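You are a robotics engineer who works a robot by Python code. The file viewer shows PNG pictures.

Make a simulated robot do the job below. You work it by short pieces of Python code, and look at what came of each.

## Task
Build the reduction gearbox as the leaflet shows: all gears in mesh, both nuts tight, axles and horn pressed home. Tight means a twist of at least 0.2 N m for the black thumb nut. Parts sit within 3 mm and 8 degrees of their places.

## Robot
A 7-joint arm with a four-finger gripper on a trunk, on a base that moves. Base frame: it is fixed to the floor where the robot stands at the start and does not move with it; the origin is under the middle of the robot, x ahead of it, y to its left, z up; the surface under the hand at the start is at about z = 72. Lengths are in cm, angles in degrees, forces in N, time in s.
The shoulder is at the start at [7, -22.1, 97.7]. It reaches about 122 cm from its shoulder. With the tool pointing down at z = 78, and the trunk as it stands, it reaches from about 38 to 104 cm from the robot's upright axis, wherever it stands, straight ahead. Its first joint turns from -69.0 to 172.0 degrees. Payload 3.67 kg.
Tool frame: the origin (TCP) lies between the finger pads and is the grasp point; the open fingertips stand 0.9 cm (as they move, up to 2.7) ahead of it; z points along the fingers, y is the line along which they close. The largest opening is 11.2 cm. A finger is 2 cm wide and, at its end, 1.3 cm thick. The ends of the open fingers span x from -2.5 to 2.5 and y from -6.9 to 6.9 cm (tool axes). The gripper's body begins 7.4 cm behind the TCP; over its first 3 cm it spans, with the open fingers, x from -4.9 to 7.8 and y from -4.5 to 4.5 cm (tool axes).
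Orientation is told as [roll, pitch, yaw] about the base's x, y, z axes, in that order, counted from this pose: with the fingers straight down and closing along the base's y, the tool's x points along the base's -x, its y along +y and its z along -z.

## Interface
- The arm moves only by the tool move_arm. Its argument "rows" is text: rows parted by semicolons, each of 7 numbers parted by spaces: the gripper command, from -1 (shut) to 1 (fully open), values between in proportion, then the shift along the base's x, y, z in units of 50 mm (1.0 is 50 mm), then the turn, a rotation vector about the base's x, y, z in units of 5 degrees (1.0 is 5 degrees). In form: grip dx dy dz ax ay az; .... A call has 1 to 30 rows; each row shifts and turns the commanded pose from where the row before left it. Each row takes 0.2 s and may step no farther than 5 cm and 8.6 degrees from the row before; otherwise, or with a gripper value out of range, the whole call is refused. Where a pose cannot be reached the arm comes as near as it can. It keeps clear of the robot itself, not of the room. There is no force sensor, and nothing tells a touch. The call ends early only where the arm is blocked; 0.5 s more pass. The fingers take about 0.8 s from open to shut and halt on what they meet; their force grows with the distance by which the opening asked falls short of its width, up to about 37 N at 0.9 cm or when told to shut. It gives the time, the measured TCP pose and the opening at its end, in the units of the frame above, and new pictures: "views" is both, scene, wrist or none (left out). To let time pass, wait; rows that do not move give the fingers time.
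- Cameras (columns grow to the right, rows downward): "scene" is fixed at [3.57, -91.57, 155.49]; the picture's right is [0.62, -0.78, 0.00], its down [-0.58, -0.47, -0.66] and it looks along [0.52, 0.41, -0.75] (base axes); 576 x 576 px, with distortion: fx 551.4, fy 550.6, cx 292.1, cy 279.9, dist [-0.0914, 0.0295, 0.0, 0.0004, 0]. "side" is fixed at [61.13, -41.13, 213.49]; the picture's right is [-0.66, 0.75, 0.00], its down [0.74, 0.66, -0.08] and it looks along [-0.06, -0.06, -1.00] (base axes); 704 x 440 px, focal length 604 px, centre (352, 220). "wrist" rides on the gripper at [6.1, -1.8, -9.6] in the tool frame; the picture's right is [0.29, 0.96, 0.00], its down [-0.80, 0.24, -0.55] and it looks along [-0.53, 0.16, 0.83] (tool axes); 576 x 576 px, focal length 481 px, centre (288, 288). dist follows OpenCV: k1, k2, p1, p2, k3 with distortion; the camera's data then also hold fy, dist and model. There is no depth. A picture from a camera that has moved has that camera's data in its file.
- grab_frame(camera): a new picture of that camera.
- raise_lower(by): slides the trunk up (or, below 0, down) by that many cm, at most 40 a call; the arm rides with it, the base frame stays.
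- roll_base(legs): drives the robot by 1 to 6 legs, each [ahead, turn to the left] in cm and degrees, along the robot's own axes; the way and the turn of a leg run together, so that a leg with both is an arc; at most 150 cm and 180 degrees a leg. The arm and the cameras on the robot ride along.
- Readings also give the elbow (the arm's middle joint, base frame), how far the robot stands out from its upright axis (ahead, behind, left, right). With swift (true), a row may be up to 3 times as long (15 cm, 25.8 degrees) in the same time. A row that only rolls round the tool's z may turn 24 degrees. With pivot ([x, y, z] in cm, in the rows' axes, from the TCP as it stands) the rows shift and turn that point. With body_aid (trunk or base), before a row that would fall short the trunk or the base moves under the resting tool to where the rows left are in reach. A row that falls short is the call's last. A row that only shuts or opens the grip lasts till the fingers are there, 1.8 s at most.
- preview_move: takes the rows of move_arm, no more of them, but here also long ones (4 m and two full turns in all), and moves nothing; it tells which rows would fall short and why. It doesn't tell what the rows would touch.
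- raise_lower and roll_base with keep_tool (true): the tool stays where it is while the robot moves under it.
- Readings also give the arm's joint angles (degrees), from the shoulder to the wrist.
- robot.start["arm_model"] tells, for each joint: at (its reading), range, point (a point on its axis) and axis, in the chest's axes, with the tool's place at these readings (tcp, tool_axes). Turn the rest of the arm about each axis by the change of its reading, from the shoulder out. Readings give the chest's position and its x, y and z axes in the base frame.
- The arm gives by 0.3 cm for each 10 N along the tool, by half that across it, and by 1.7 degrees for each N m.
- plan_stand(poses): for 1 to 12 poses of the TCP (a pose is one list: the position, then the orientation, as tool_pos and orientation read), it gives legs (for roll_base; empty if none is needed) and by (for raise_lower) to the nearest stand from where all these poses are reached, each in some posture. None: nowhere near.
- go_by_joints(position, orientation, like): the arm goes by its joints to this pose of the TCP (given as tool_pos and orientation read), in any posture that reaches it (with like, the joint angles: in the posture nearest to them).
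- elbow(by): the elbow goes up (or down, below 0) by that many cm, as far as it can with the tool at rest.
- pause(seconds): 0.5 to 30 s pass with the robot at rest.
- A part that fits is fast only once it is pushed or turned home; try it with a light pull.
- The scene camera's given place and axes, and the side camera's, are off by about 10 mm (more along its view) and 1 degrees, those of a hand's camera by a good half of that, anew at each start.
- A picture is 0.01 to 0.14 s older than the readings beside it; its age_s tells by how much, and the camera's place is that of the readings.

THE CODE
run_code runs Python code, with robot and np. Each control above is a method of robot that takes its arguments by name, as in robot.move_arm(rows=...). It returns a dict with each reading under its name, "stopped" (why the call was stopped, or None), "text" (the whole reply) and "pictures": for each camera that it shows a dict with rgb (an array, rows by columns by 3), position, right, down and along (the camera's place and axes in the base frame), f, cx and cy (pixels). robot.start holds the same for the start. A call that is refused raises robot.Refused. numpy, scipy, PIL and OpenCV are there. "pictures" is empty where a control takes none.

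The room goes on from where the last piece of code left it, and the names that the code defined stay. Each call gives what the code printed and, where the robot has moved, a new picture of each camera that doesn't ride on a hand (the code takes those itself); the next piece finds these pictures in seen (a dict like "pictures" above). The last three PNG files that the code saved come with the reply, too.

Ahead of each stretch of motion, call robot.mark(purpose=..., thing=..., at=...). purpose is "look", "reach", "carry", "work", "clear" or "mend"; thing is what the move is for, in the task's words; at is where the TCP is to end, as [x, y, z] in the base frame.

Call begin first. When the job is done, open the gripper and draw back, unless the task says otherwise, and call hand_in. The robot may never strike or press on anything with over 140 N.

Request:
begin()

```text
The code runs in /workdir/runs/start0.
time: 0.0
tool_pos: [69.26, -54.3, 111.46]
orientation: [0.0, 0.0, 0.0]
opening: 11.21
joint angles: [159.9, 10.1, -25.5, 85.0, 0.0, -72.7, -27.3]
elbow: [27.83, -32.94, 144.46]
trunk travel left (down, up): [-42.5, 41.5]
robot x, y, heading: [0.02, 0.08, 0.1]
stands out: [75.3, 28.0, 30.0, 62.2]
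chest position: [-0.05, -0.04, 97.68]
chest axes: [[1.0, 0.0, -0.0002], [0.0, 1.0, 0.0005], [0.0002, -0.0005, 1.0]]
at 0 s; pictures: scene, side
```

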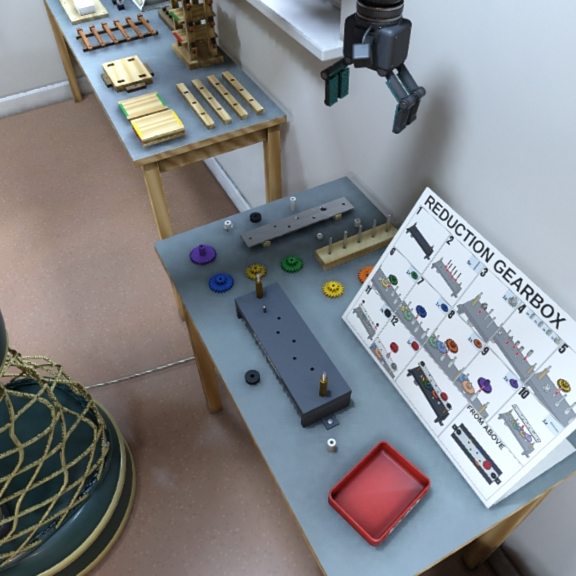

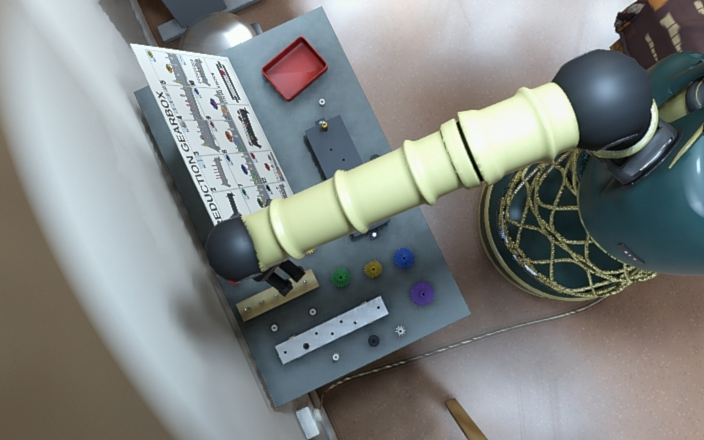

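```python
import numpy as np, cv2, os, json
from PIL import Image
print(robot.start.keys())
print(robot.start['arm_model'])
print(robot.start['text'])
for k,v in robot.start['pictures'].items():
    print(k, {a:(b if a!='rgb' else b.shape) for a,b in v.items()})
r=robot.grab_frame(camera='wrist')
print(r.keys())
w=r['pictures']['wrist']
print({a:(b if a!='rgb' else b.shape) for a,b in w.items()})
def save(a,name,s=1,box=None):
    if isinstance(a,dict): a=a['rgb']
    if box is not None: a=a[box[1]:box[3],box[0]:box[2]]
    if s!=1: a=cv2.resize(a,None,fx=s,fy=s,interpolation=cv2.INTER_CUBIC)
    Image.fromarray(a).save(name)
save(w,'w.png',1.5)
save(robot.start['pictures']['scene'],'a.png',4,(330,170,576,520))
save(robot.start['pictures']['scene'],'b.png',4,(150,170,420,470))
print(os.listdir('.'))
```

```text
dict_keys(['stopped', 'text', 'time', 'tool_pos', 'orientation', 'opening', 'joint angles', 'elbow', 'trunk travel left (down, up)', 'robot x, y, heading', 'stands out', 'chest position', 'chest axes', 'pictures', 'arm_model'])
{'at': [159.93, 10.07, -25.52, 84.95, -0.03, -72.68, -27.29], 'range': [[-66.0, 170.0], [-23.0, 147.0], [-147.0, 147.0], [2.0, 144.0], [-164.0, 164.0], [-115.0, 115.0], [-172.0, 172.0]], 'point': [[6.99, -13.57, 0.02], [6.99, -22.1, 0.02], [12.25, -24.83, 14.45], [27.55, -32.73, 46.73], [41.55, -39.96, 45.65], [69.24, -54.26, 35.95], [69.24, -54.26, 30.45]], 'axis': [[0.0, -1.0, 0.0005], [0.9393, -0.0002, -0.343], [0.3377, -0.1745, 0.9249], [0.4588, 0.8885, 0.0001], [0.8484, -0.4381, -0.2973], [-0.4587, -0.8886, 0.0004], [0.0003, -0.0006, -1.0]], 'slides': [False, False, False, False, False, False, False], 'tcp': [69.24, -54.27, 13.8], 'tool_axes': [[-1.0, 0.0003, -0.0003], [0.0003, 1.0, -0.0006], [0.0003, -0.0006, -1.0]]}
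time: 0.0
tool_pos: [69.26, -54.3, 111.46]
orientation: [0.0, 0.0, 0.0]
opening: 11.21
joint angles: [159.9, 10.1, -25.5, 85.0, 0.0, -72.7, -27.3]
elbow: [27.83, -32.94, 144.46]
trunk travel left (down, up): [-42.5, 41.5]
robot x, y, heading: [0.02, 0.08, 0.1]
stands out: [75.3, 28.0, 30.0, 62.2]
chest position: [-0.05, -0.04, 97.68]
chest axes: [[1.0, 0.0, -0.0002], [0.0, 1.0, 0.0005], [0.0002, -0.0005, 1.0]]
scene {'position': array([  3.57, -91.57, 155.49]), 'right': array([ 0.6248, -0.7808,  0.    ]), 'down': array([-0.5837, -0.4671, -0.6642]), 'along': array([ 0.5186,  0.4149, -0.7476]), 'f': 551.4, 'cx': 292.1, 'cy': 279.9, 'fy': 550.6, 'dist': array([-0.0914,  0.0295,  0.    ,  0.0004,  0.    ]), 'model': 'radial', 'age_s': 0.032, 'rgb': (576, 576, 3)}
wrist {'position': array([ 63.26, -56.12, 120.99]), 'right': array([-0.2891,  0.9573,  0.0011]), 'down': array([0.7966, 0.2399, 0.5548]), 'along': array([ 0.5308,  0.1613, -0.832 ]), 'f': 480.9, 'cx': 288.0, 'cy': 288.0, 'age_s': 0.014, 'rgb': (576, 576, 3)}
side {'position': array([ 61.13, -41.13, 213.49]), 'right': array([-0.6645,  0.7473,  0.    ]), 'down': array([ 0.7447,  0.6622, -0.0828]), 'along': array([-0.0619, -0.055 , -0.9966]), 'f': 604.4, 'cx': 352.0, 'cy': 220.0, 'age_s': 0.045, 'rgb': (440, 704, 3)}
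dict_keys(['stopped', 'text', 'taken', 'pictures'])
{'position': array([ 63.26, -56.12, 120.99]), 'right': array([-0.2891,  0.9573,  0.0011]), 'down': array([0.7966, 0.2399, 0.5548]), 'along': array([ 0.5308,  0.1613, -0.832 ]), 'f': 480.9, 'cx': 288.0, 'cy': 288.0, 'age_s': 0.014, 'rgb': (576, 576, 3)}
['now.json', '.link', '.new', 'a.png', '.mark', 'w.png', '.shown', 'printed.txt', 'pics', 'b.png']
at 0 s; pictures: w.png, a.png, b.png
```

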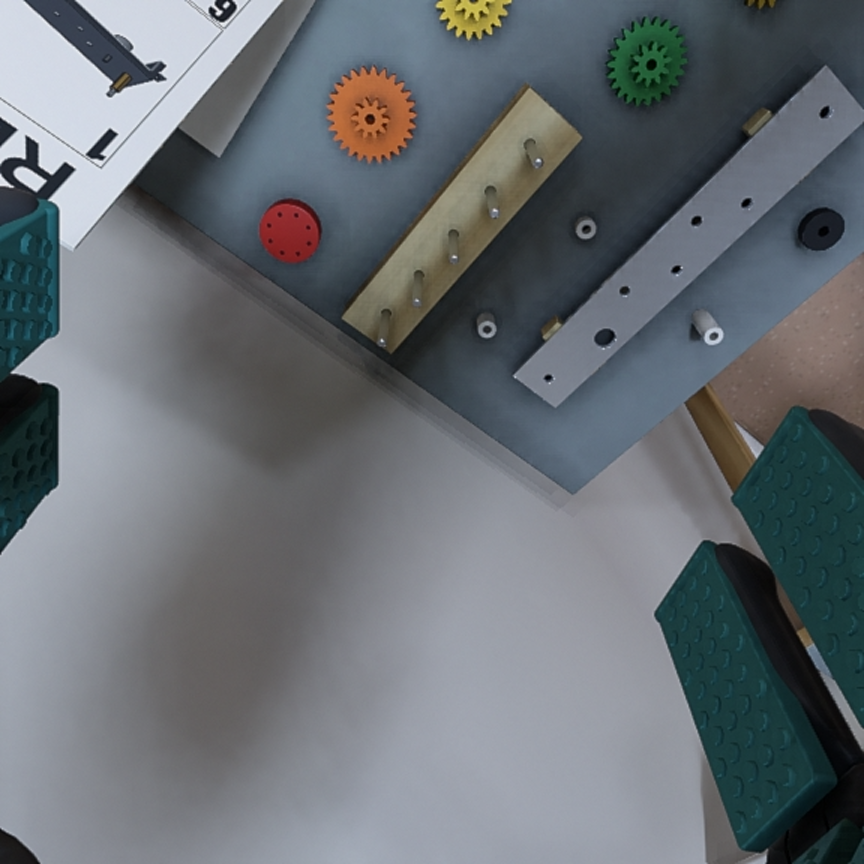

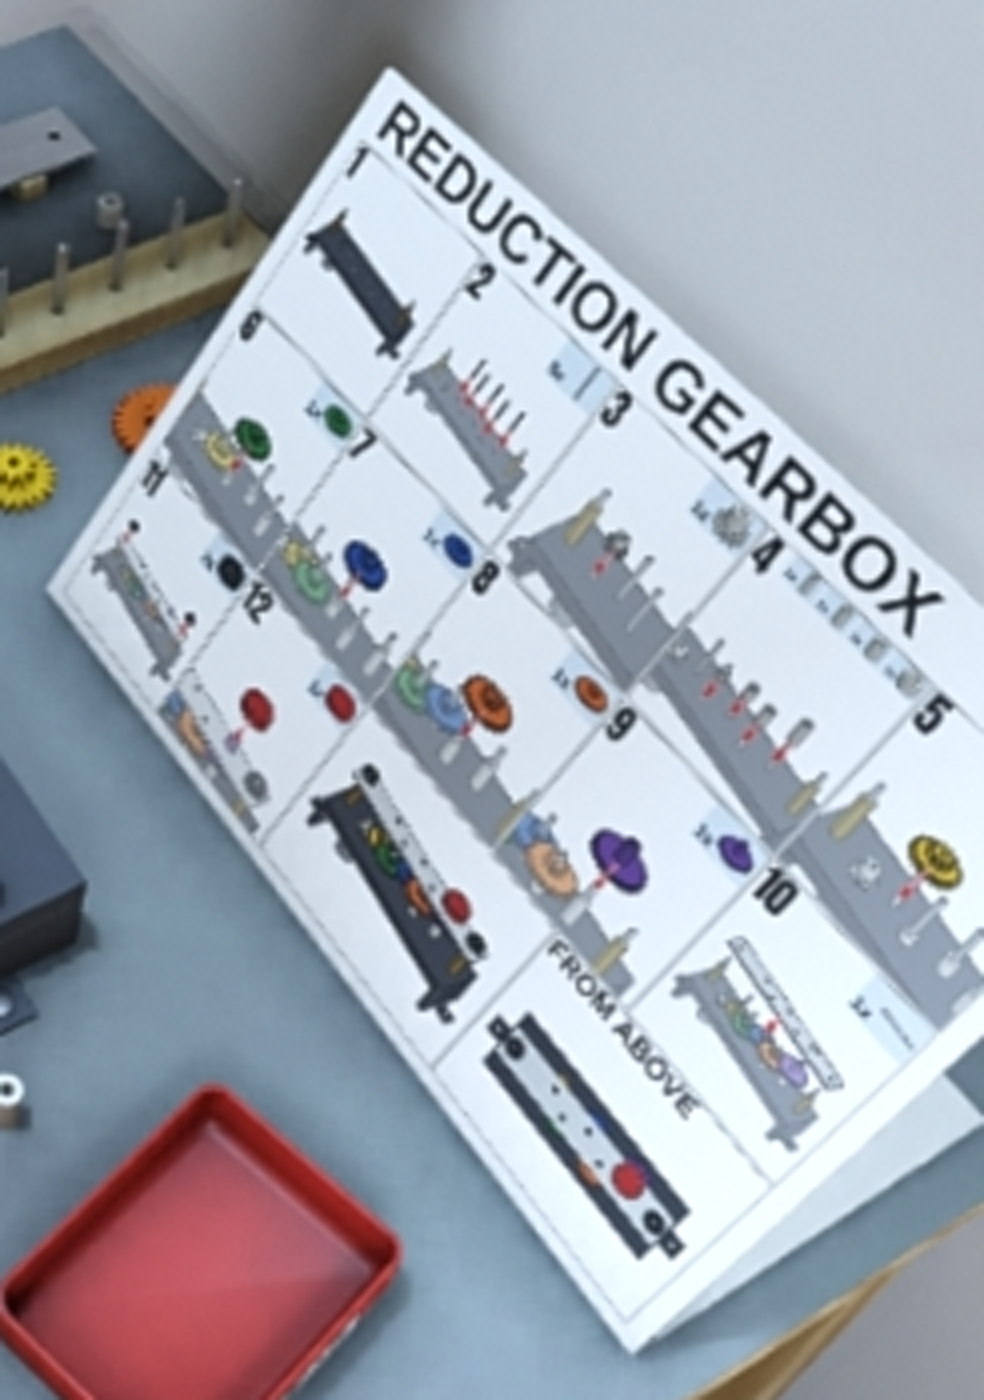

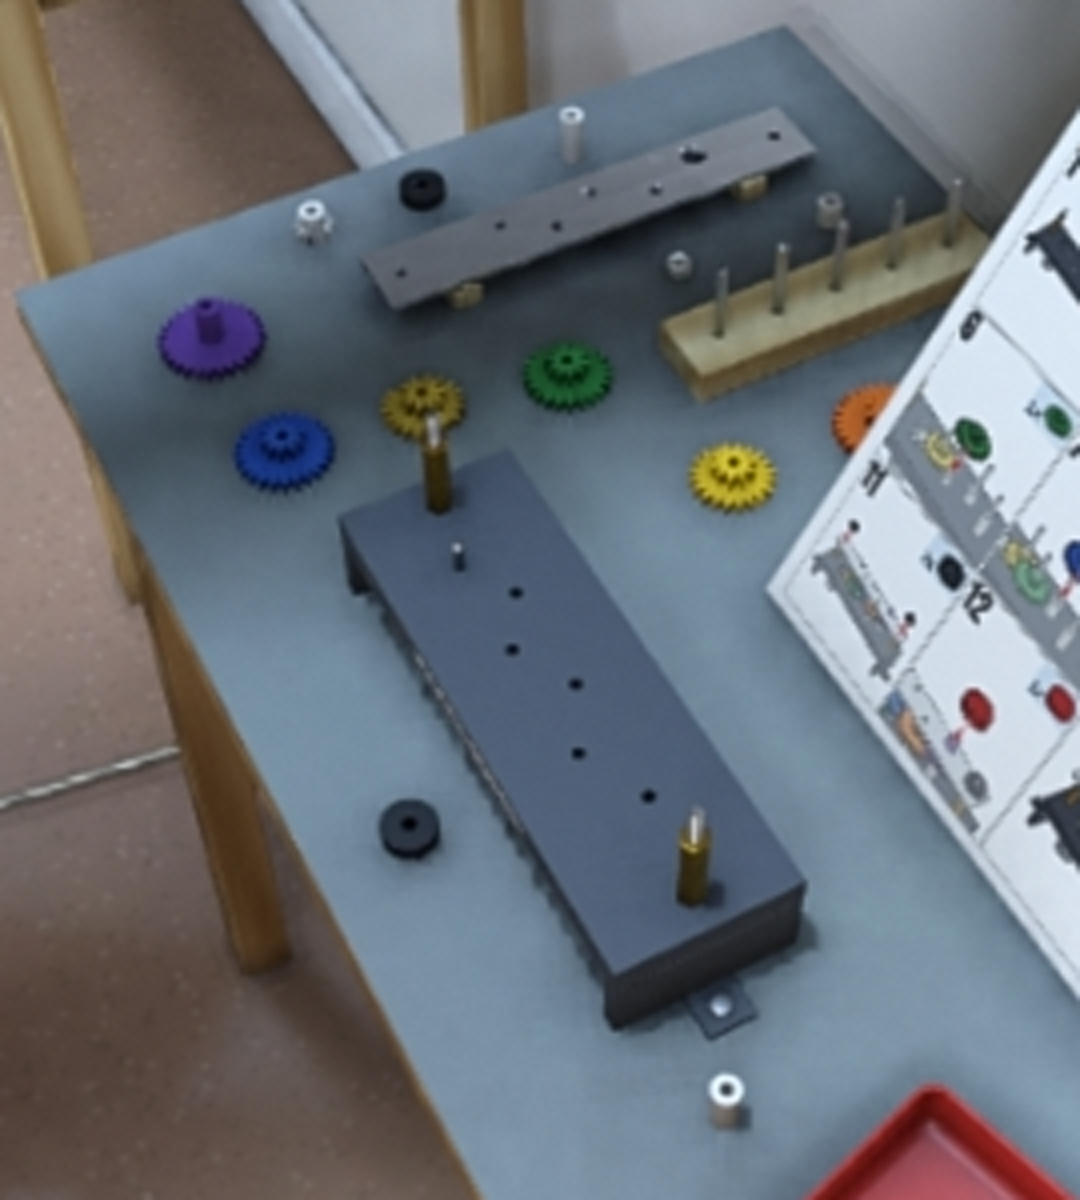

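```python
from scipy.spatial.transform import Rotation as Rot
from scipy.optimize import least_squares
def avg(cam,n=8):
    fs=[robot.grab_frame(camera=cam)['pictures'][cam] for i in range(n)]
    p=dict(fs[-1]); p['rgb']=np.clip(np.mean([f['rgb'].astype(float) for f in fs],0)+.5,0,255).astype(np.uint8)
    return p
def Kof(c):
    return np.array([[c['f'],0,c['cx']],[0,c.get('fy',c['f']),c['cy']],[0,0,1.]]), np.array(c.get('dist',np.zeros(5)),float)
def Rof(c): return np.array([c['right'],c['down'],c['along']]).T
def ray(c,u,v):
    K,d=Kof(c)
    x=cv2.undistortPoints(np.array([[[u,v]]],float),K,d)[0,0]
    r=Rof(c)@np.array([x[0],x[1],1.]); return r/np.linalg.norm(r)
def hit(c,u,v,z):
    r=ray(c,u,v); p=np.array(c['position']); return p+r*(z-p[2])/r[2]
def proj(c,P):
    P=np.atleast_2d(np.array(P,float)); K,d=Kof(c)
    X=(P-np.array(c['position']))@Rof(c)
    x=X[:,0]/X[:,2]; y=X[:,1]/X[:,2]; r2=x*x+y*y
    k=1+d[0]*r2+d[1]*r2*r2+d[4]*r2**3
    xd=x*k+2*d[2]*x*y+d[3]*(r2+2*x*x); yd=y*k+d[2]*(r2+2*y*y)+2*d[3]*x*y
    return np.stack([K[0,0]*xd+K[0,2],K[1,1]*yd+K[1,2]],1)
def tri(obs):
    A=np.zeros((3,3)); b=np.zeros(3)
    for c,u,v in obs:
        r=ray(c,u,v); M=np.eye(3)-np.outer(r,r); A+=M; b+=M@np.array(c['position'])
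    return np.linalg.solve(A,b)
S0=avg('scene',16); D0=avg('side',16); W0=avg('wrist',8)
src=np.float32([[427,187],[616,352],[488.5,508],[342,317]])
src=np.float32([[427.5,186.5],[622,356],[488.5,508],[342,317]])
H=cv2.getPerspectiveTransform(src,np.float32([[0,0],[1500,0],[1500,1050],[0,1050]]))
save(cv2.warpPerspective(S0['rgb'],H,(1500,1050),flags=cv2.INTER_LANCZOS4),'a.png')
save(D0,'b.png',4,(120,0,400,230))
save(D0,'c.png',4,(220,210,480,420))
```

```text
at 0 s; pictures: a.png, b.png, c.png
```

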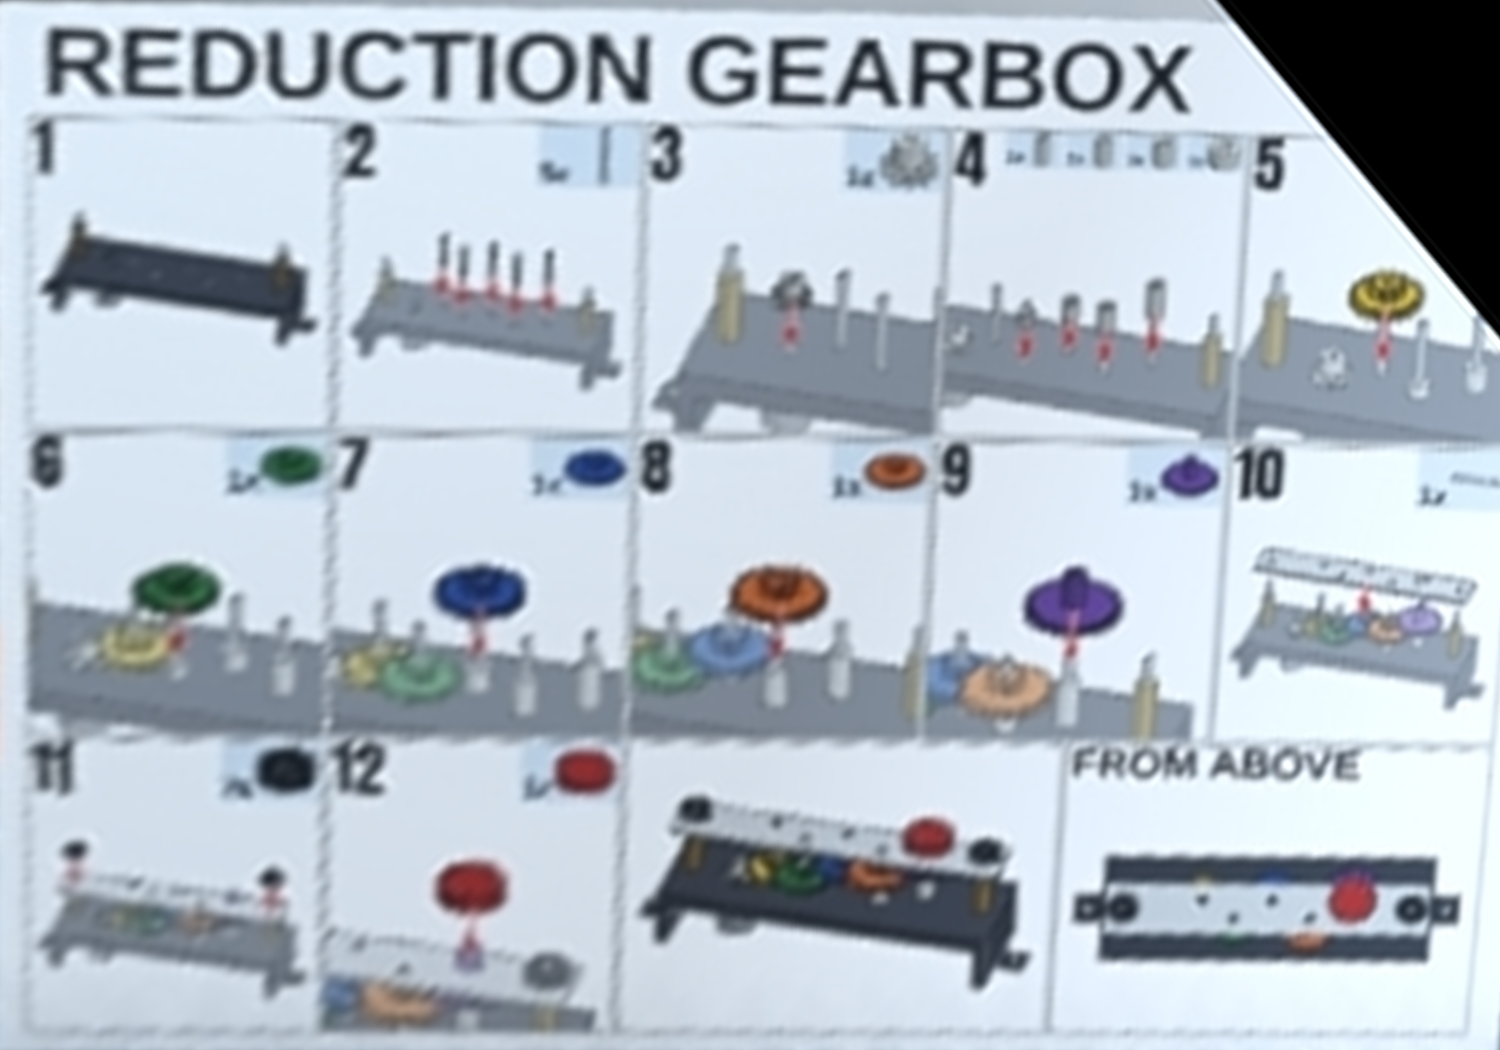

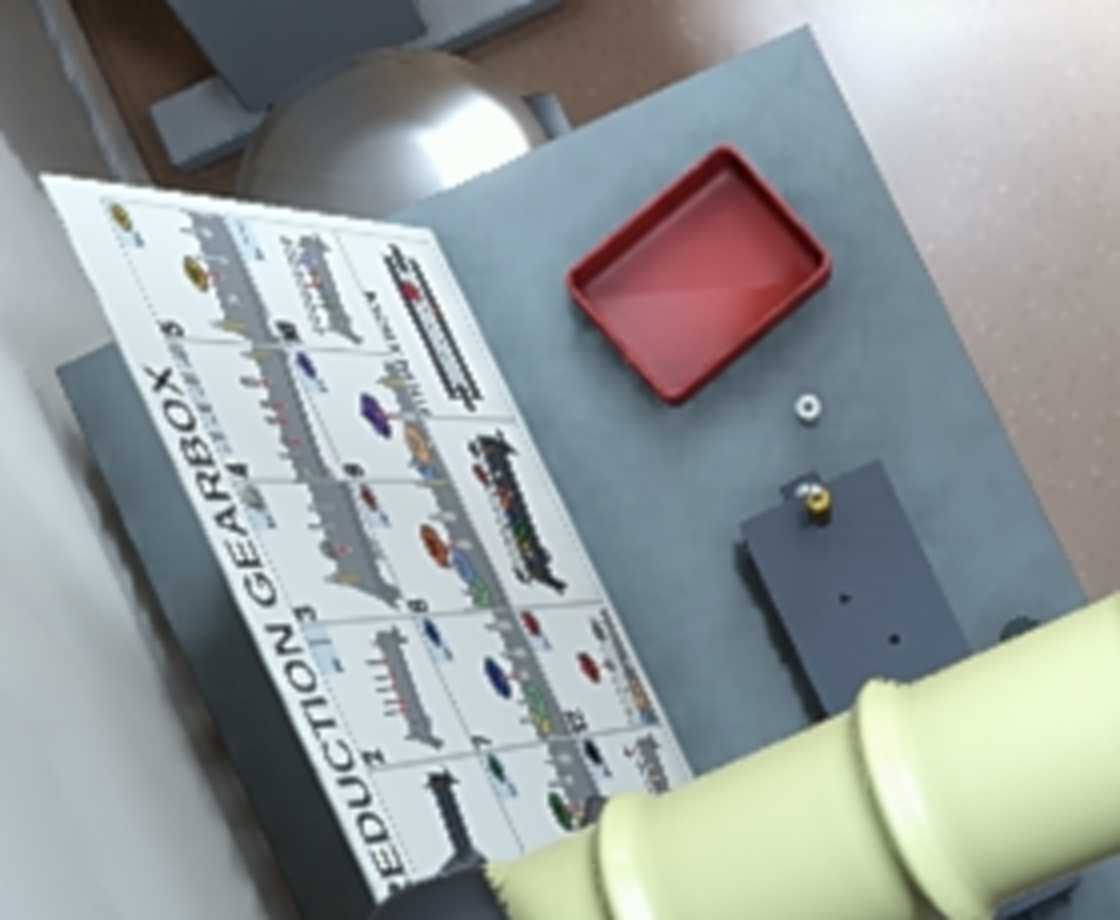

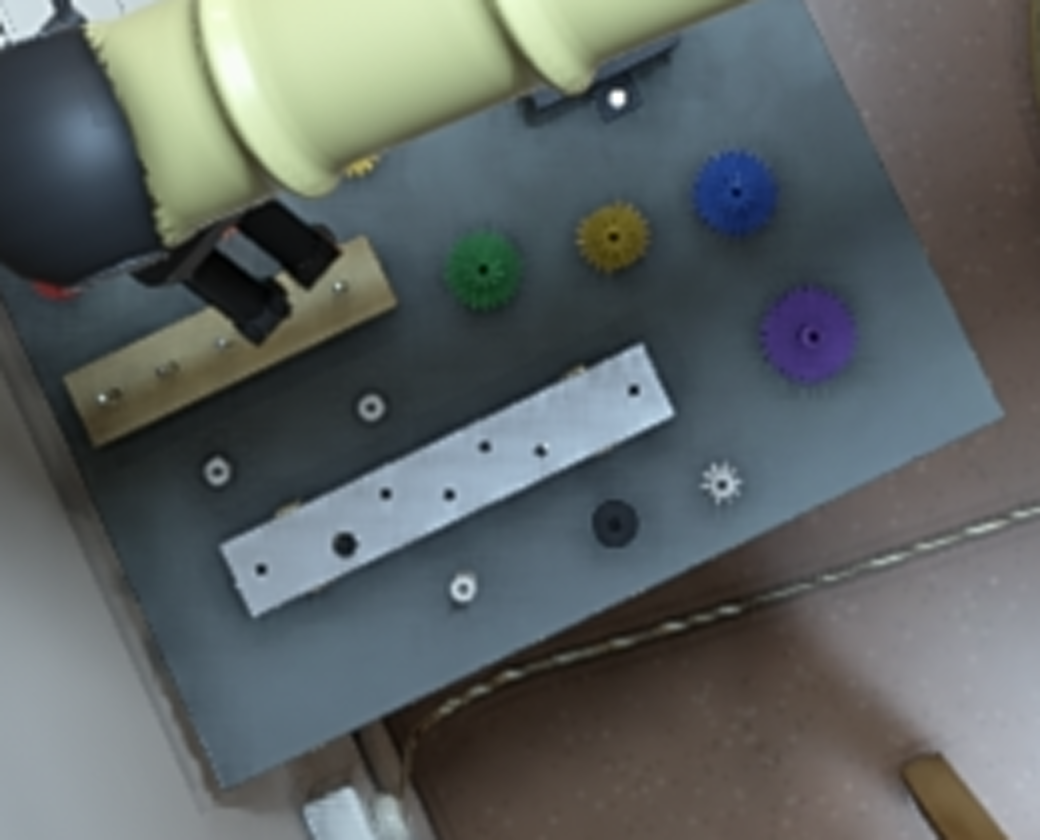

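```python
def cp(X,Y,o,s): return (o[0]+(X+.5)/s-.5,o[1]+(Y+.5)/s-.5)
sc={'purple':(206,303),'blue':(283,435),'yel1':(421,391),'green':(567,359),'yel2':(733,462),'pinion':(311,209),'nutA':(422,183),'sp4':(571,115),'sp1':(679,259),'sp2':(829,202),'sp3':(727,1088),'nutB':(409,823),
'pA':(401,273),'p1':(500,226),'p2':(557,226),'p3':(588,191),'p4':(656,190),'p5':(693,156),'pB':(774,135),
'h1':(516,593),'h2':(512,650),'h3':(576,684),'h4':(578,753),'h5':(648,796),'motor':(458,548),'studA':(433,415),'studB':(697,812),
'ax1':(723,270),'ax2':(783,247),'ax3':(843,224),'ax4':(900,201),'ax5':(958,181),'tc1':(18,292),'tc2':(785,26),'screwB':(720,1005),
'plc1':(361,260),'plc2':(394,309),'plc3':(817,152),'plc4':(776,107),'bc1':(340,519),'bc2':(508,449),'bc3':(806,884),'bc4':(613,978),'blk1':(660,323),'blk2':(697,376)}
sc={k:cp(*v,(150,170),4) for k,v in sc.items()}
sd={'purple':(812,337),'blue':(736,191),'yel1':(613,236),'green':(483,269),'pinion':(721,484),'nutA':(615,523),'sp4':(462,588),'sp1':(371,407),'sp2':(217,471),
'pA':(633,390),'p1':(541,451),'p2':(484,446),'p3':(449,495),'p4':(385,494),'p5':(344,544),'pB':(261,569),'tc1':(1003,413),'tc2':(224,788),'ax1':(338,287),'ax5':(103,399),
'plc1':(676,412),'plc2':(642,343),'plc3':(220,547),'plc4':(254,617),'blk1':(398,302),'blk2':(364,236)}
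sd={k:cp(*v,(220,210),4) for k,v in sd.items()}
sd.update({k:cp(*v,(120,0),4) for k,v in {'sp3':(808,407),'h5':(845,598),'h4':(894,639),'bc3':(741,524),'bc4':(880,460)}.items()})
wr={'green':(651,64),'orange':(370,119),'horn':(289,233),'sp1':(586,229),'sp2':(486,328),'sp4':(713,336),'nutA':(823,231),'pA':(826,111),'p1':(746,203),'p2':(696,220),'p3':(677,269),'p4':(625,291),'p5':(604,337),'pB':(548,378),
'ax1':(538,163),'ax2':(494,213),'ax3':(454,259),'ax4':(418,302),'ax5':(383,343),'tc2':(573,494),'plc2':(826,65),'plc3':(514,377),'plc4':(556,407),'blk1':(582,137),'blk2':(530,86)}
wr={k:cp(*v,(0,0),1.5) for k,v in wr.items()}
for k in sc:
    o=[(S0,*sc[k])]
    if k in sd:o.append((D0,*sd[k]))
    if k in wr:o.append((W0,*wr[k]))
    if len(o)>1:
        P=tri(o); print(k,P.round(2),[ (proj(c,P)[0]-[u,v]).round(1).tolist() for c,u,v in o])
    else: print(k,'z75',hit(S0,*sc[k],75).round(2))
save(W0,'a.png',5,(200,0,480,130))
save(W0,'b.png',5,(160,80,400,250))
save(W0,'c.png',4,(310,30,576,290))
```

```text
purple [ 54.78 -25.87  75.07] [[-2.1, 0.0], [-2.0, 0.1]]
blue [ 51.32 -34.51  73.84] [[-2.2, 0.1], [-1.9, 0.1]]
yel1 [ 57.89 -38.03  73.9 ] [[-1.7, 0.1], [-1.5, 0.0]]
green [ 64.51 -42.26  73.67] [[-1.4, -0.2], [-1.8, 1.1], [0.4, -4.1]]
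yel2 z75 [ 63.28 -53.91  75.  ]
pinion [ 64.44 -24.13  73.75] [[-2.0, 0.0], [-1.9, 0.0]]
nutA [ 70.28 -27.03  73.53] [[-2.1, -1.1], [-1.9, 1.0], [-1.9, -4.0]]
sp4 [ 78.57 -31.19  75.25] [[-1.5, -1.3], [-1.6, 1.1], [-1.5, -4.8]]
sp1 [ 74.73 -41.83  73.02] [[-1.3, -0.6], [-1.9, 1.1], [0.1, -4.4]]
sp2 [ 83.18 -45.97  73.65] [[-0.7, -0.9], [-1.7, 1.0], [0.6, -4.7]]
sp3 [ 36.62 -72.67  75.25] [[-1.3, 0.1], [-0.9, -0.1]]
nutB z75 [ 38.2  -55.13  75.  ]
pA [ 63.87 -31.23  73.83] [[-2.0, -0.8], [-1.5, 0.9], [-2.1, -3.4]]
p1 [ 70.06 -32.92  73.73] [[-2.0, -0.8], [-2.0, 1.1], [-1.1, -4.1]]
p2 [ 71.97 -35.5   73.82] [[-1.6, -0.7], [-1.7, 1.0], [-0.8, -4.1]]
p3 [ 75.32 -35.11  73.83] [[-1.2, -0.8], [-1.5, 1.0], [-0.6, -4.1]]
p4 [ 77.75 -37.89  73.83] [[-1.5, -1.0], [-1.7, 1.1], [-1.1, -4.7]]
p5 [ 81.4  -37.78  73.79] [[-1.3, -1.1], [-1.7, 1.1], [-0.7, -4.5]]
pB [ 85.56 -40.41  74.  ] [[-1.2, -1.1], [-1.9, 1.0], [-0.4, -4.6]]
h1 z75 [ 50.54 -50.81  75.  ]
h2 z75 [ 47.93 -52.74  75.  ]
h3 z75 [ 48.27 -56.16  75.  ]
h4 [ 43.86 -59.48  77.79] [[-1.3, 0.1], [-1.0, -0.0]]
h5 [ 43.95 -63.11  77.9 ] [[-1.3, 0.1], [-0.9, -0.0]]
motor z75 [ 50.9 -47.   75. ]
studA z75 [ 56.53 -40.55  75.  ]
studB z75 [ 46.27 -64.34  75.  ]
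ax1 [ 70.55 -47.56  78.73] [[-0.9, -0.4], [-2.0, 1.4], [1.3, -6.0]]
ax2 [ 74.61 -48.75  77.9 ] [[0.2, 0.0], [0.5, -0.1]]
ax3 [ 78.01 -50.16  77.87] [[0.3, 0.0], [0.5, -0.2]]
ax4 [ 81.4  -51.49  77.84] [[0.3, 0.0], [0.6, -0.2]]
ax5 [ 83.7  -53.16  78.94] [[-0.9, -1.3], [-2.1, 1.2], [0.4, -6.3]]
tc1 [ 50.78 -14.55  72.04] [[-3.3, -0.0], [-3.0, 0.3]]
tc2 [ 96.37 -33.69  72.18] [[-1.5, -1.8], [-1.7, 0.8], [-1.6, -4.7]]
screwB z75 [ 39.58 -70.45  75.  ]
plc1 [ 63.16 -28.82  73.62] [[-2.6, 0.1], [-2.4, 0.0]]
plc2 [ 61.63 -32.64  73.72] [[-2.4, -0.8], [-1.9, 1.1], [-1.9, -4.3]]
plc3 [ 86.26 -42.91  73.72] [[-1.2, -1.5], [-1.7, 1.3], [-1.2, -5.6]]
plc4 [ 87.83 -38.9   73.85] [[-1.5, -1.3], [-1.8, 0.9], [-1.0, -4.6]]
bc1 z75 [ 48.74 -41.48  75.  ]
bc2 z75 [ 57.12 -44.87  75.  ]
bc3 [ 44.69 -70.49  77.66] [[-1.6, 0.1], [-1.1, -0.1]]
bc4 [ 36.62 -67.    77.57] [[-1.4, 0.1], [-0.9, -0.0]]
blk1 [ 69.23 -44.66  74.15] [[-1.3, -0.4], [-2.1, 1.3], [0.7, -5.2]]
blk2 [ 67.57 -48.57  74.01] [[-0.2, -0.1], [-1.4, 1.0], [1.8, -4.3]]
at 0 s; pictures: a.png, b.png, c.png
```

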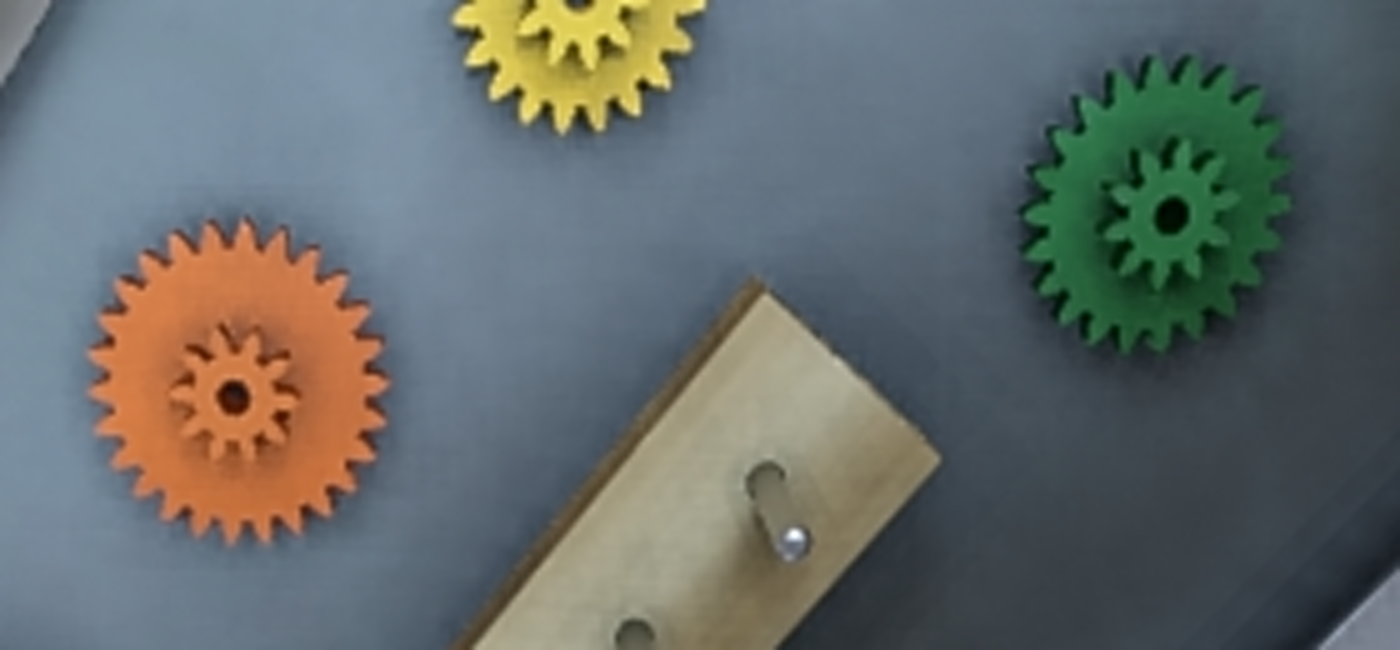

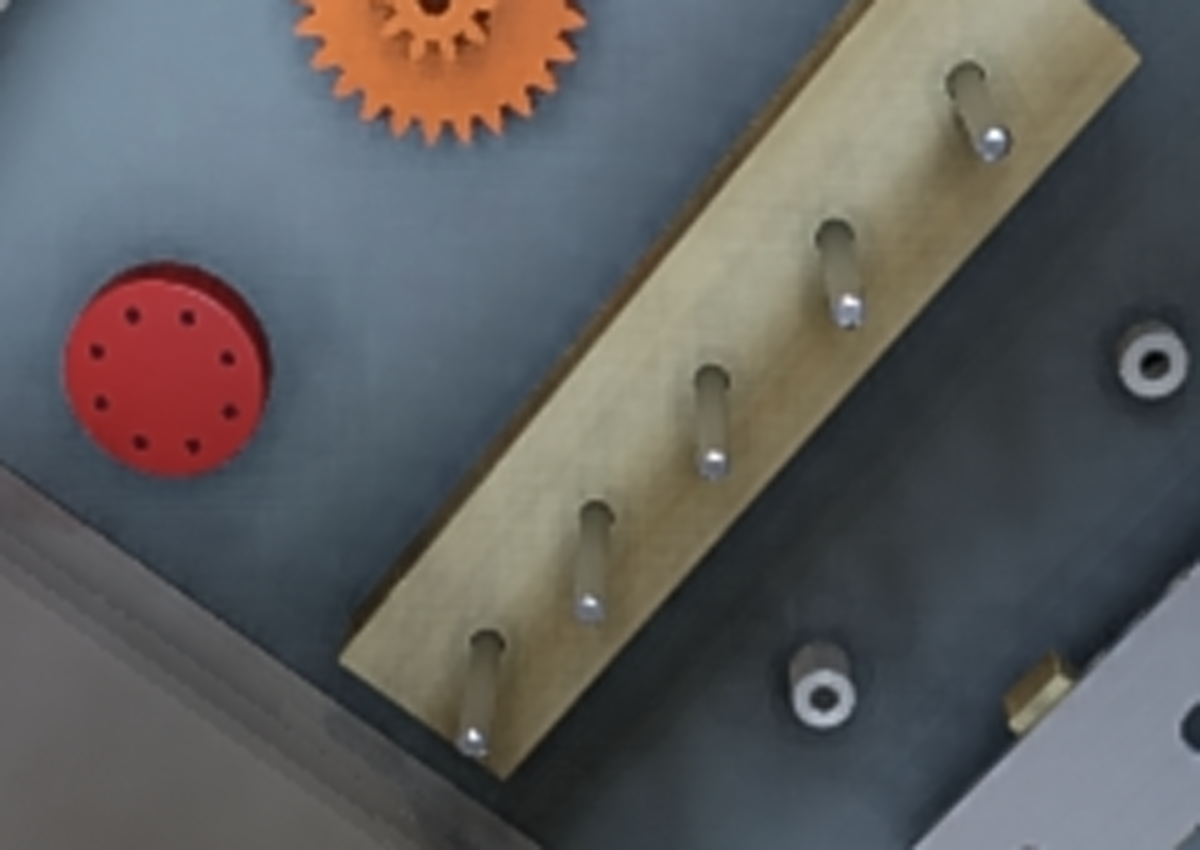

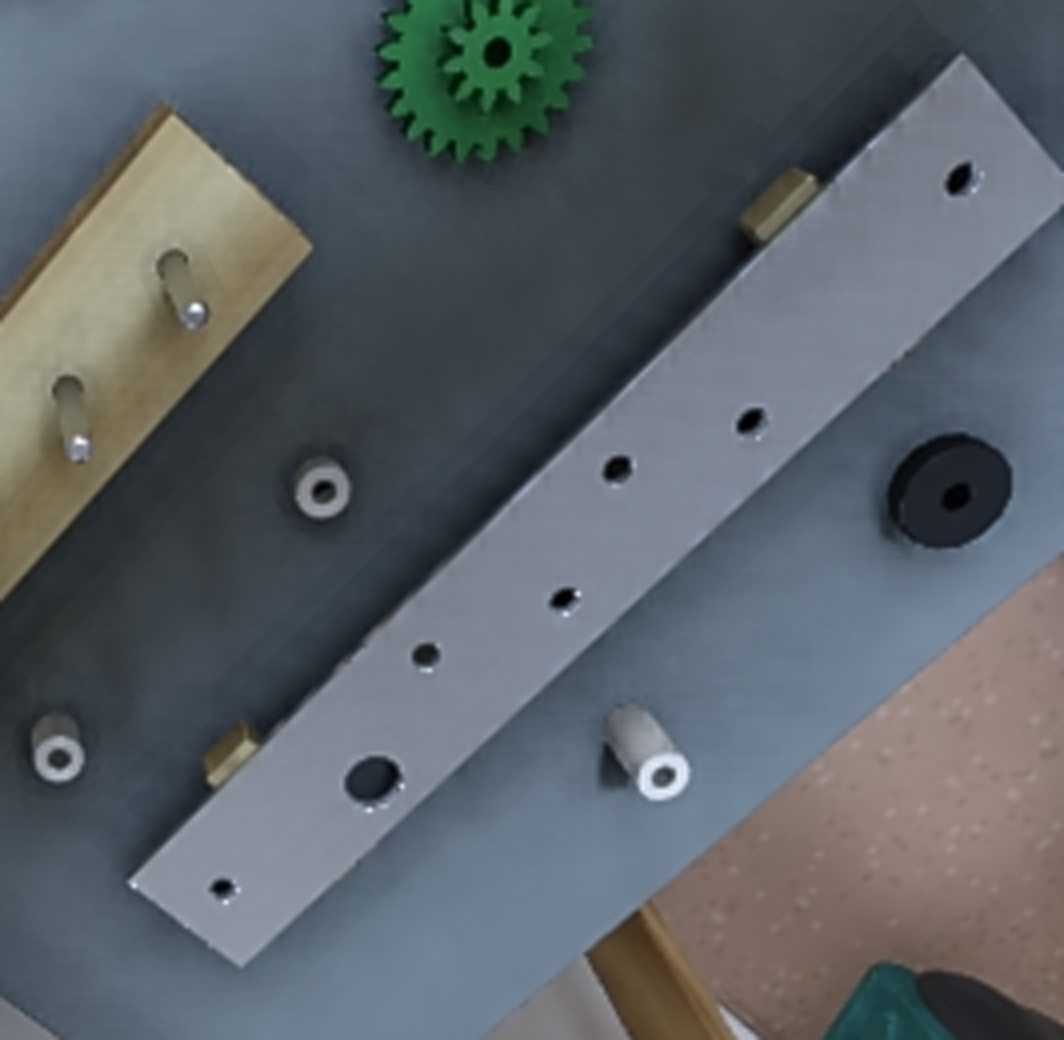

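```python
import time
ang=np.radians(-22.8); U=np.array([np.cos(ang),np.sin(ang),0]); V=np.array([-np.sin(ang),np.cos(ang),0])
def uv(P): P=np.array(P); return np.array([P@U,P@V,P[2]]).round(2)
def gam(a,g=0.6): 
    if isinstance(a,dict): a=a['rgb']
    return (255*(a/255.)**g).astype(np.uint8)
save(gam(W0),'a.png',3,(400,250,576,576))
save(gam(W0),'b.png',3,(0,100,150,400))
im1=cv2.resize(gam(S0)[0:150,300:450],None,fx=5,fy=5,interpolation=cv2.INTER_CUBIC)
im2=cv2.resize(gam(D0)[290:440,240:390],None,fx=5,fy=5,interpolation=cv2.INTER_CUBIC)
save(np.hstack([im1,im2]),'c.png')
for n,(u,v) in {'lbl':(342,317),'lbr':(488.5,508)}.items(): print(n,uv(hit(S0,u,v,72)))
print('lbr',uv(tri([(S0,488.5,508),(D0,*cp(433,231,(120,0),4))])))
print('ltl',uv(tri([(S0,427.5,186.5),(W0,*cp(73,248,(0,0),1.5))])))
print('baseboard',uv(hit(S0,207,163,0)),uv(hit(S0,240,207,0)),uv(hit(D0,322,400,0)),uv(hit(D0,338,439,0)),uv(hit(D0,78,0,0)))
print(uv([84.7,-52.8,78]),uv([96.37,-33.69,72]))
```

```text
lbl [ 78.06 -30.79  72.  ]
lbr [ 78.21 -72.52  72.  ]
lbr [ 77.31 -72.59  73.51]
ltl [ 93.05 -30.89  98.36]
baseboard [104.78 121.83   0.  ] [105.14  85.77   0.  ] [100.94  21.65   0.  ] [101.6   35.91   0.  ] [ 120.17 -146.22    0.  ]
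[ 98.54 -15.85  78.  ] [101.9    6.29  72.  ]
at 0 s; pictures: a.png, b.png, c.png
```

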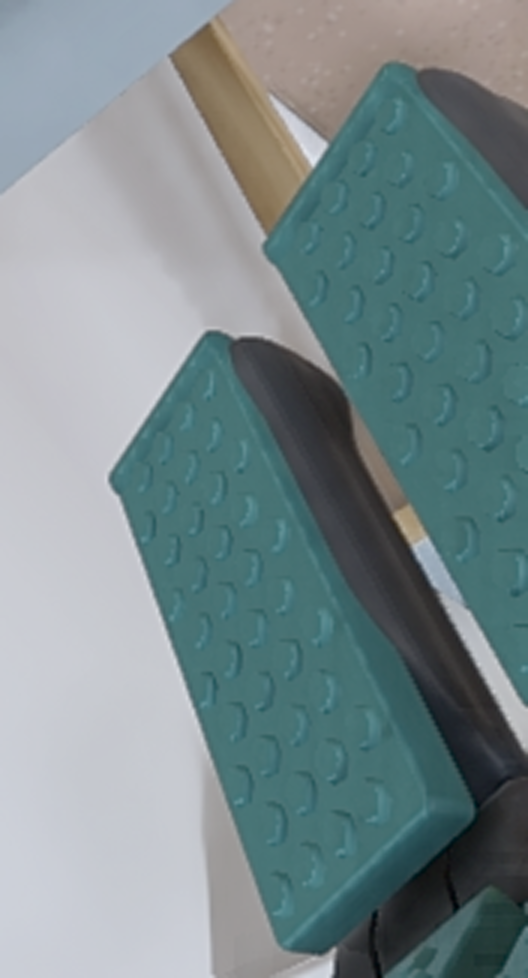

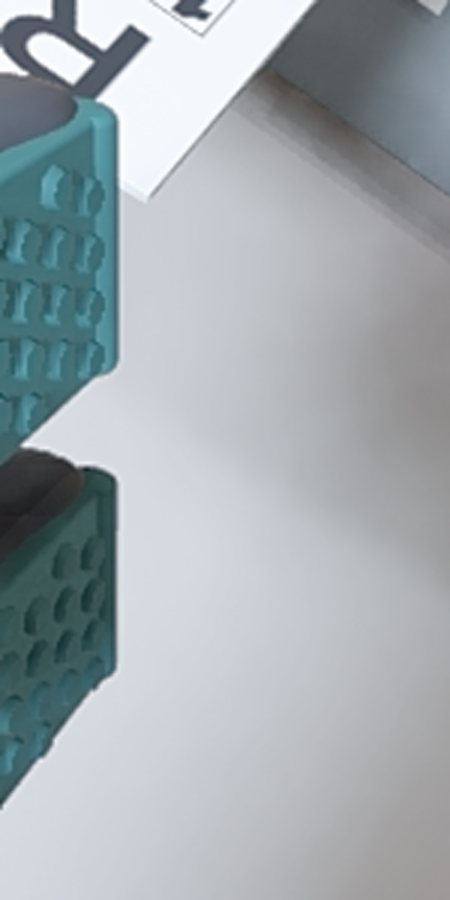

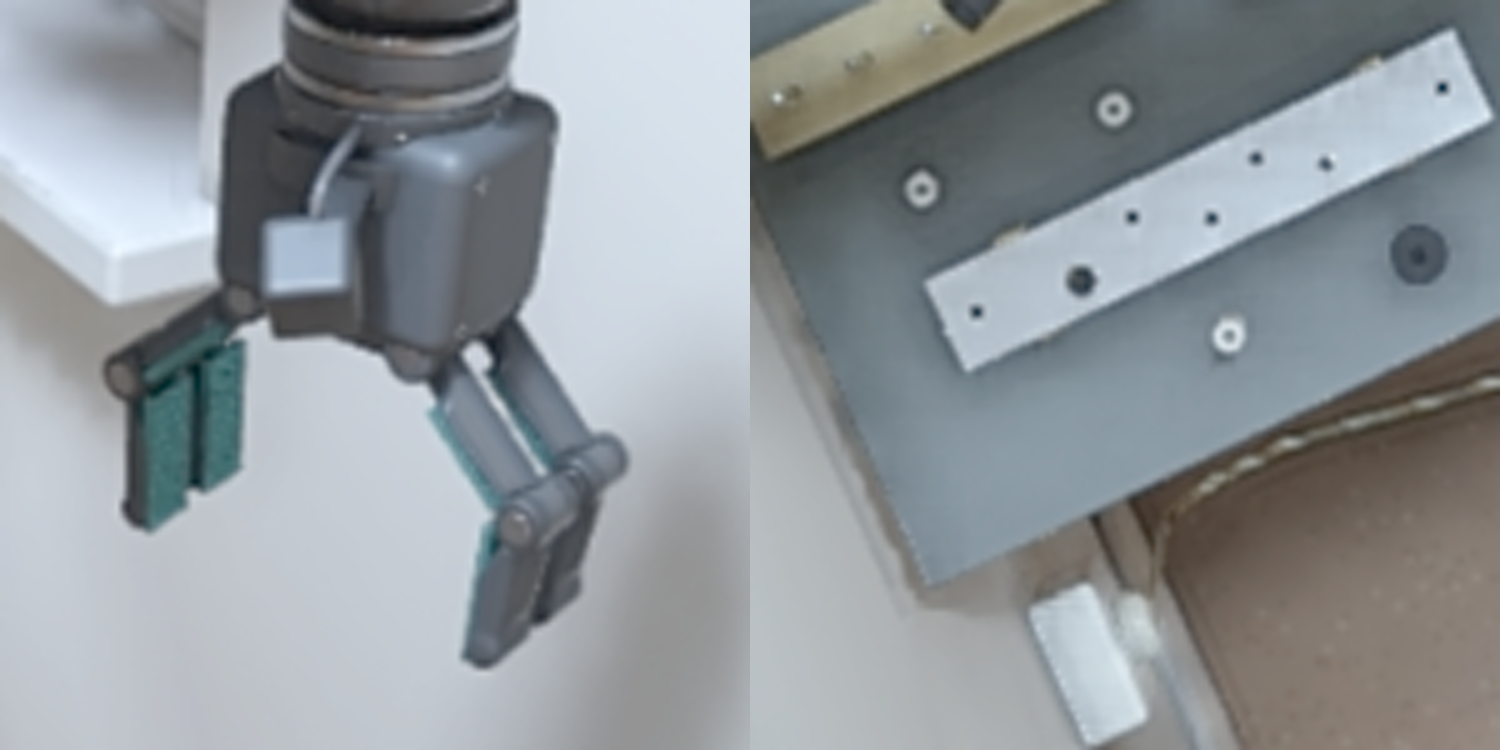

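```python
R0=np.diag([-1.,1,-1])
def Rtool(o): return Rot.from_euler('xyz',o,degrees=True).as_matrix()@R0
st=robot.start
Rt=Rtool(st['orientation']); pt=np.array(st['tool_pos'])
camT=dict(position=Rt.T@(W0['position']-pt),right=Rt.T@W0['right'],down=Rt.T@W0['down'],along=Rt.T@W0['along'],f=W0['f'],cx=288.,cy=288.)
print(camT)
def hity(c,u,v,y):
    r=ray(c,u,v); p=np.array(c['position']); return p+r*(y-p[1])/r[1]
padR=[cp(*p,(400,250),3) for p in [(388,62),(264,246),(210,331),(110,482),(432,812),(281,947)]]
padL=[cp(*p,(0,100),3) for p in [(119,110),(119,372),(117,472),(117,672)]]
for p in padR: print(hity(camT,*p,5.6).round(2))
for p in padL: print(hity(camT,*p,-5.6).round(2))
print(open('now.json').read()[:1500]); print(os.listdir('pics'))
```

```text
{'position': array([ 6.  , -1.82, -9.53]), 'right': array([ 0.2891,  0.9573, -0.0011]), 'down': array([-0.7966,  0.2399, -0.5548]), 'along': array([-0.5308,  0.1613,  0.832 ]), 'f': 480.9, 'cx': 288.0, 'cy': 288.0}
[1.81 5.6  0.47]
[-0.17  5.6   0.45]
[-1.18  5.6   0.41]
[-3.24  5.6   0.37]
[-1.19  5.6  -4.21]
[-3.08  5.6  -4.17]
[ 2.04 -5.6  -0.23]
[ 0.07 -5.6  -0.16]
[-0.79 -5.6  -0.17]
[-2.81 -5.6  -0.1 ]
{"scene": "pics/001_scene", "side": "pics/001_side"}
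['001_scene.png', '015_scene.json', '025_side.png', '019_side.png', '033_side.png', '040_wrist.png', '009_scene.png', '041_wrist.json', '000_scene.png', '013_scene.png', '036_wrist.png', '017_scene.json', '010_scene.png', '028_side.png', '014_scene.json', '037_wrist.json', '011_scene.png', '006_scene.png', '025_side.json', '009_scene.json', '042_wrist.png', '032_side.png', '007_scene.png', '038_wrist.json', '011_scene.json', '022_side.json', '000_wrist.json', '000_scene.json', '030_side.json', '020_side.png', '041_wrist.png', '029_side.json', '020_side.json', '039_wrist.json', '029_side.png', '001_side.png', '001_side.json', '005_scene.png', '040_wrist.json', '016_scene.png', '027_side.png', '013_scene.json', '037_wrist.png', '016_scene.json', '005_scene.json', '003_scene.json', '014_scene.png', '023_side.json', '003_scene.png', '000_wrist.png', '021_side.json', '017_scene.png', '034_side.json', '028_side.json', '035_wrist.json', '002_wrist.png', '036_wrist.json', '015_scene.png', '027_side.json', '021_side.png', '030_side.png', '038_wrist.png', '022_side.png', '006_scene.json', '031_side.png', '026_side.png', '007_scene.json', '002_wrist.json', '031_side.json', '018_scene.json', '018_scene.png', '032_side.json', '008_scene.png', '033_side.json', '042_wrist.json', '039_wrist.png', '024_side.png', '024_side.json', '004_scene.json', '023_side.png', '010_scene.json', '012_scene.png', '000_side.json', '004_scene.png', '019_side.json', '008_scene.json', '034_side.png', '026_side.json', '001_scene.json', '000_side.png', '012_scene.json', '035_wrist.png']
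at 0 s; pictures: none, as the robot has not moved
```

```python
camT0=dict(camT); camT0['position']=np.array([6.05,-1.8,-9.56])
def adj(c,d):
    c=dict(c); R=Rot.from_rotvec(np.radians(d[3:6])).as_matrix()@Rof(c)
    u_,_,vt=np.linalg.svd(R); R=u_@vt
    c['position']=np.array(c['position'])+d[:3]; c['right'],c['down'],c['along']=R.T
    return c
def world(cT,p,R):
    c=dict(cT); c['position']=p+R@cT['position']
    for k in('right','down','along'): c[k]=R@cT[k]
    return c
def padres(cT,L):
    P=[(2.5,5.6,.9),(.5,5.6,.9),(-.5,5.6,.9),(-2.5,5.6,.9),(-.5,5.6,.9-L),(-2.5,5.6,.9-L),(2.5,-5.6,.9),(.5,-5.6,.9),(-.5,-5.6,.9),(-2.5,-5.6,.9)]
    return (proj(cT,P)-np.array(padR+padL)).ravel()
names=[k for k in sc if (k in sd or k in wr)]
X0=np.array([tri([(S0,*sc[k])]+([(D0,*sd[k])] if k in sd else [])+([(W0,*wr[k])] if k in wr else [])) for k in names])
def res(x):
    cT=adj(camT0,x[0:6]); cS=adj(S0,x[6:12]); cD=adj(D0,x[12:18]); L=x[18]; X=x[19:].reshape(-1,3)
    cW=world(cT,pt,Rt)
    r=[padres(cT,L)/3,x[0:3]/.5,x[3:6]/.5,x[6:9]/1,x[9:12]/.7,x[12:15]/1,x[15:18]/.7]
    for k,P in zip(names,X):
        r.append((proj(cS,P)[0]-sc[k])/.4)
        if k in sd: r.append((proj(cD,P)[0]-sd[k])/.4)
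        if k in wr: r.append((proj(cW,P)[0]-wr[k])/.6)
    r.append([(X[names.index('tc1'),2]-72)/.5,(X[names.index('tc1'),2]-X[names.index('tc2'),2])/.1])
    zs=[X[names.index(k),2] for k in ['pA','p1','p2','p3','p4','p5','pB']]; r.append((zs-np.mean(zs))/.1)
    return np.concatenate(r)
s=least_squares(res,np.r_[np.zeros(18),4.5,X0.ravel()],loss='soft_l1')
x=s.x; print(x[:19].round(2)); print(padres(adj(camT0,x[:6]),x[18]).round(1))
cT=adj(camT0,x[:6]); cS=adj(S0,x[6:12]); cD=adj(D0,x[12:18]); cW=world(cT,pt,Rt)
P0=dict(zip(names,x[19:].reshape(-1,3)))
for k in names: print(k,P0[k].round(2),uv(P0[k]))
zb=np.mean([P0[k][2] for k in('h4','h5','bc3','bc4')])
for k in ['h1','h2','h3','h4','h5','bc1','bc2']:
    P0[k]=hit(cS,*sc[k],zb); print(k,P0[k].round(2),uv(P0[k]))
for k,p in {'motorb':(459,566),'standA':(438,505),'standB':(692,897)}.items():
    P0[k]=hit(cS,*cp(*p,(150,170),4),zb); print(k,P0[k].round(2),uv(P0[k]))
```

```text
[ 0.58  0.2   0.73  0.07 -0.2   0.52 -0.35 -1.41  0.38  0.63  0.06  0.35
  0.32  0.29 -0.27 -0.17 -0.03  0.02  4.5 ]
[ 1.8 -1.1  0.7  0.6  0.1 -0.1  0.5 -1.5 -0.9 -1.4 -3.   3.8  0.3 -0.6
 -0.1 -1.3  0.5  2.5  0.2  0.4]
purple [ 54.84 -25.71  75.21] [60.52 -2.45 75.21]
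blue [ 51.43 -34.35  73.78] [ 60.72 -11.73  73.78]
yel1 [ 58.02 -37.87  73.87] [ 68.16 -12.43  73.87]
green [ 64.43 -42.25  73.84] [ 75.77 -13.98  73.84]
pinion [ 64.49 -23.98  74.03] [68.74  2.88 74.03]
nutA [ 70.22 -27.03  73.63] [75.21  2.3  73.63]
sp4 [ 78.48 -31.19  75.36] [84.44  1.66 75.36]
sp1 [ 74.6  -41.83  73.17] [84.98 -9.65 73.17]
sp2 [ 83.05 -45.96  73.7 ] [ 94.37 -10.18  73.7 ]
sp3 [ 36.79 -72.8   74.4 ] [ 62.13 -52.86  74.4 ]
pA [ 63.8  -31.22  73.96] [70.92 -4.05 73.96]
p1 [ 69.98 -32.95  73.93] [77.28 -3.26 73.93]
p2 [ 71.87 -35.5   73.97] [80.01 -4.88 73.97]
p3 [ 75.21 -35.13  73.96] [82.95 -3.24 73.96]
p4 [ 77.63 -37.88  73.96] [86.24 -4.83 73.96]
p5 [ 81.26 -37.78  73.94] [89.55 -3.34 73.94]
pB [ 85.47 -40.38  73.98] [94.44 -4.1  73.98]
h4 [ 44.04 -59.45  77.24] [ 63.64 -37.74  77.24]
h5 [ 44.15 -63.12  77.3 ] [ 65.16 -41.07  77.3 ]
ax1 [ 70.45 -47.55  78.86] [ 83.38 -16.53  78.86]
ax2 [ 73.76 -48.97  78.86] [ 86.98 -16.57  78.86]
ax3 [ 77.   -50.4   78.95] [ 90.51 -16.62  78.95]
ax4 [ 80.23 -51.73  79.02] [ 94.   -16.6   79.02]
ax5 [ 83.62 -53.11  78.85] [ 97.66 -16.55  78.85]
tc1 [ 50.79 -14.38  72.25] [52.39  6.43 72.25]
tc2 [ 96.28 -33.66  72.23] [101.8    6.29  72.23]
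plc1 [ 63.26 -28.67  73.8 ] [69.42 -1.92 73.8 ]
plc2 [ 61.62 -32.58  73.83] [69.43 -6.16 73.83]
plc3 [ 86.16 -42.86  73.77] [96.04 -6.13 73.77]
plc4 [ 87.72 -38.87  73.88] [95.93 -1.84 73.88]
bc3 [ 44.95 -70.6   76.96] [ 68.8  -47.66  76.96]
bc4 [ 36.77 -67.07  76.8 ] [ 59.89 -47.58  76.8 ]
blk1 [ 69.15 -44.64  74.29] [ 81.05 -14.35  74.29]
blk2 [ 67.45 -48.58  74.21] [ 81.01 -18.65  74.21]
h1 [ 49.11 -51.73  77.07] [ 65.32 -28.65  77.07]
h2 [ 46.54 -53.65  77.07] [ 63.69 -31.42  77.07]
h3 [ 46.88 -57.02  77.07] [ 65.31 -34.4   77.07]
h4 [ 44.11 -59.36  77.07] [ 63.67 -37.63  77.07]
h5 [ 44.26 -63.02  77.07] [ 65.23 -40.94  77.07]
bc1 [ 47.34 -42.49  77.07] [ 60.11 -20.83  77.07]
bc2 [ 55.59 -45.8   77.07] [ 68.99 -20.68  77.07]
motorb [ 48.69 -48.68  77.07] [ 63.75 -26.01  77.07]
standA [ 50.84 -45.51  77.07] [ 64.51 -22.25  77.07]
standB [ 41.54 -67.39  77.07] [ 64.41 -46.02  77.07]
at 0 s; pictures: none, as the robot has not moved
```

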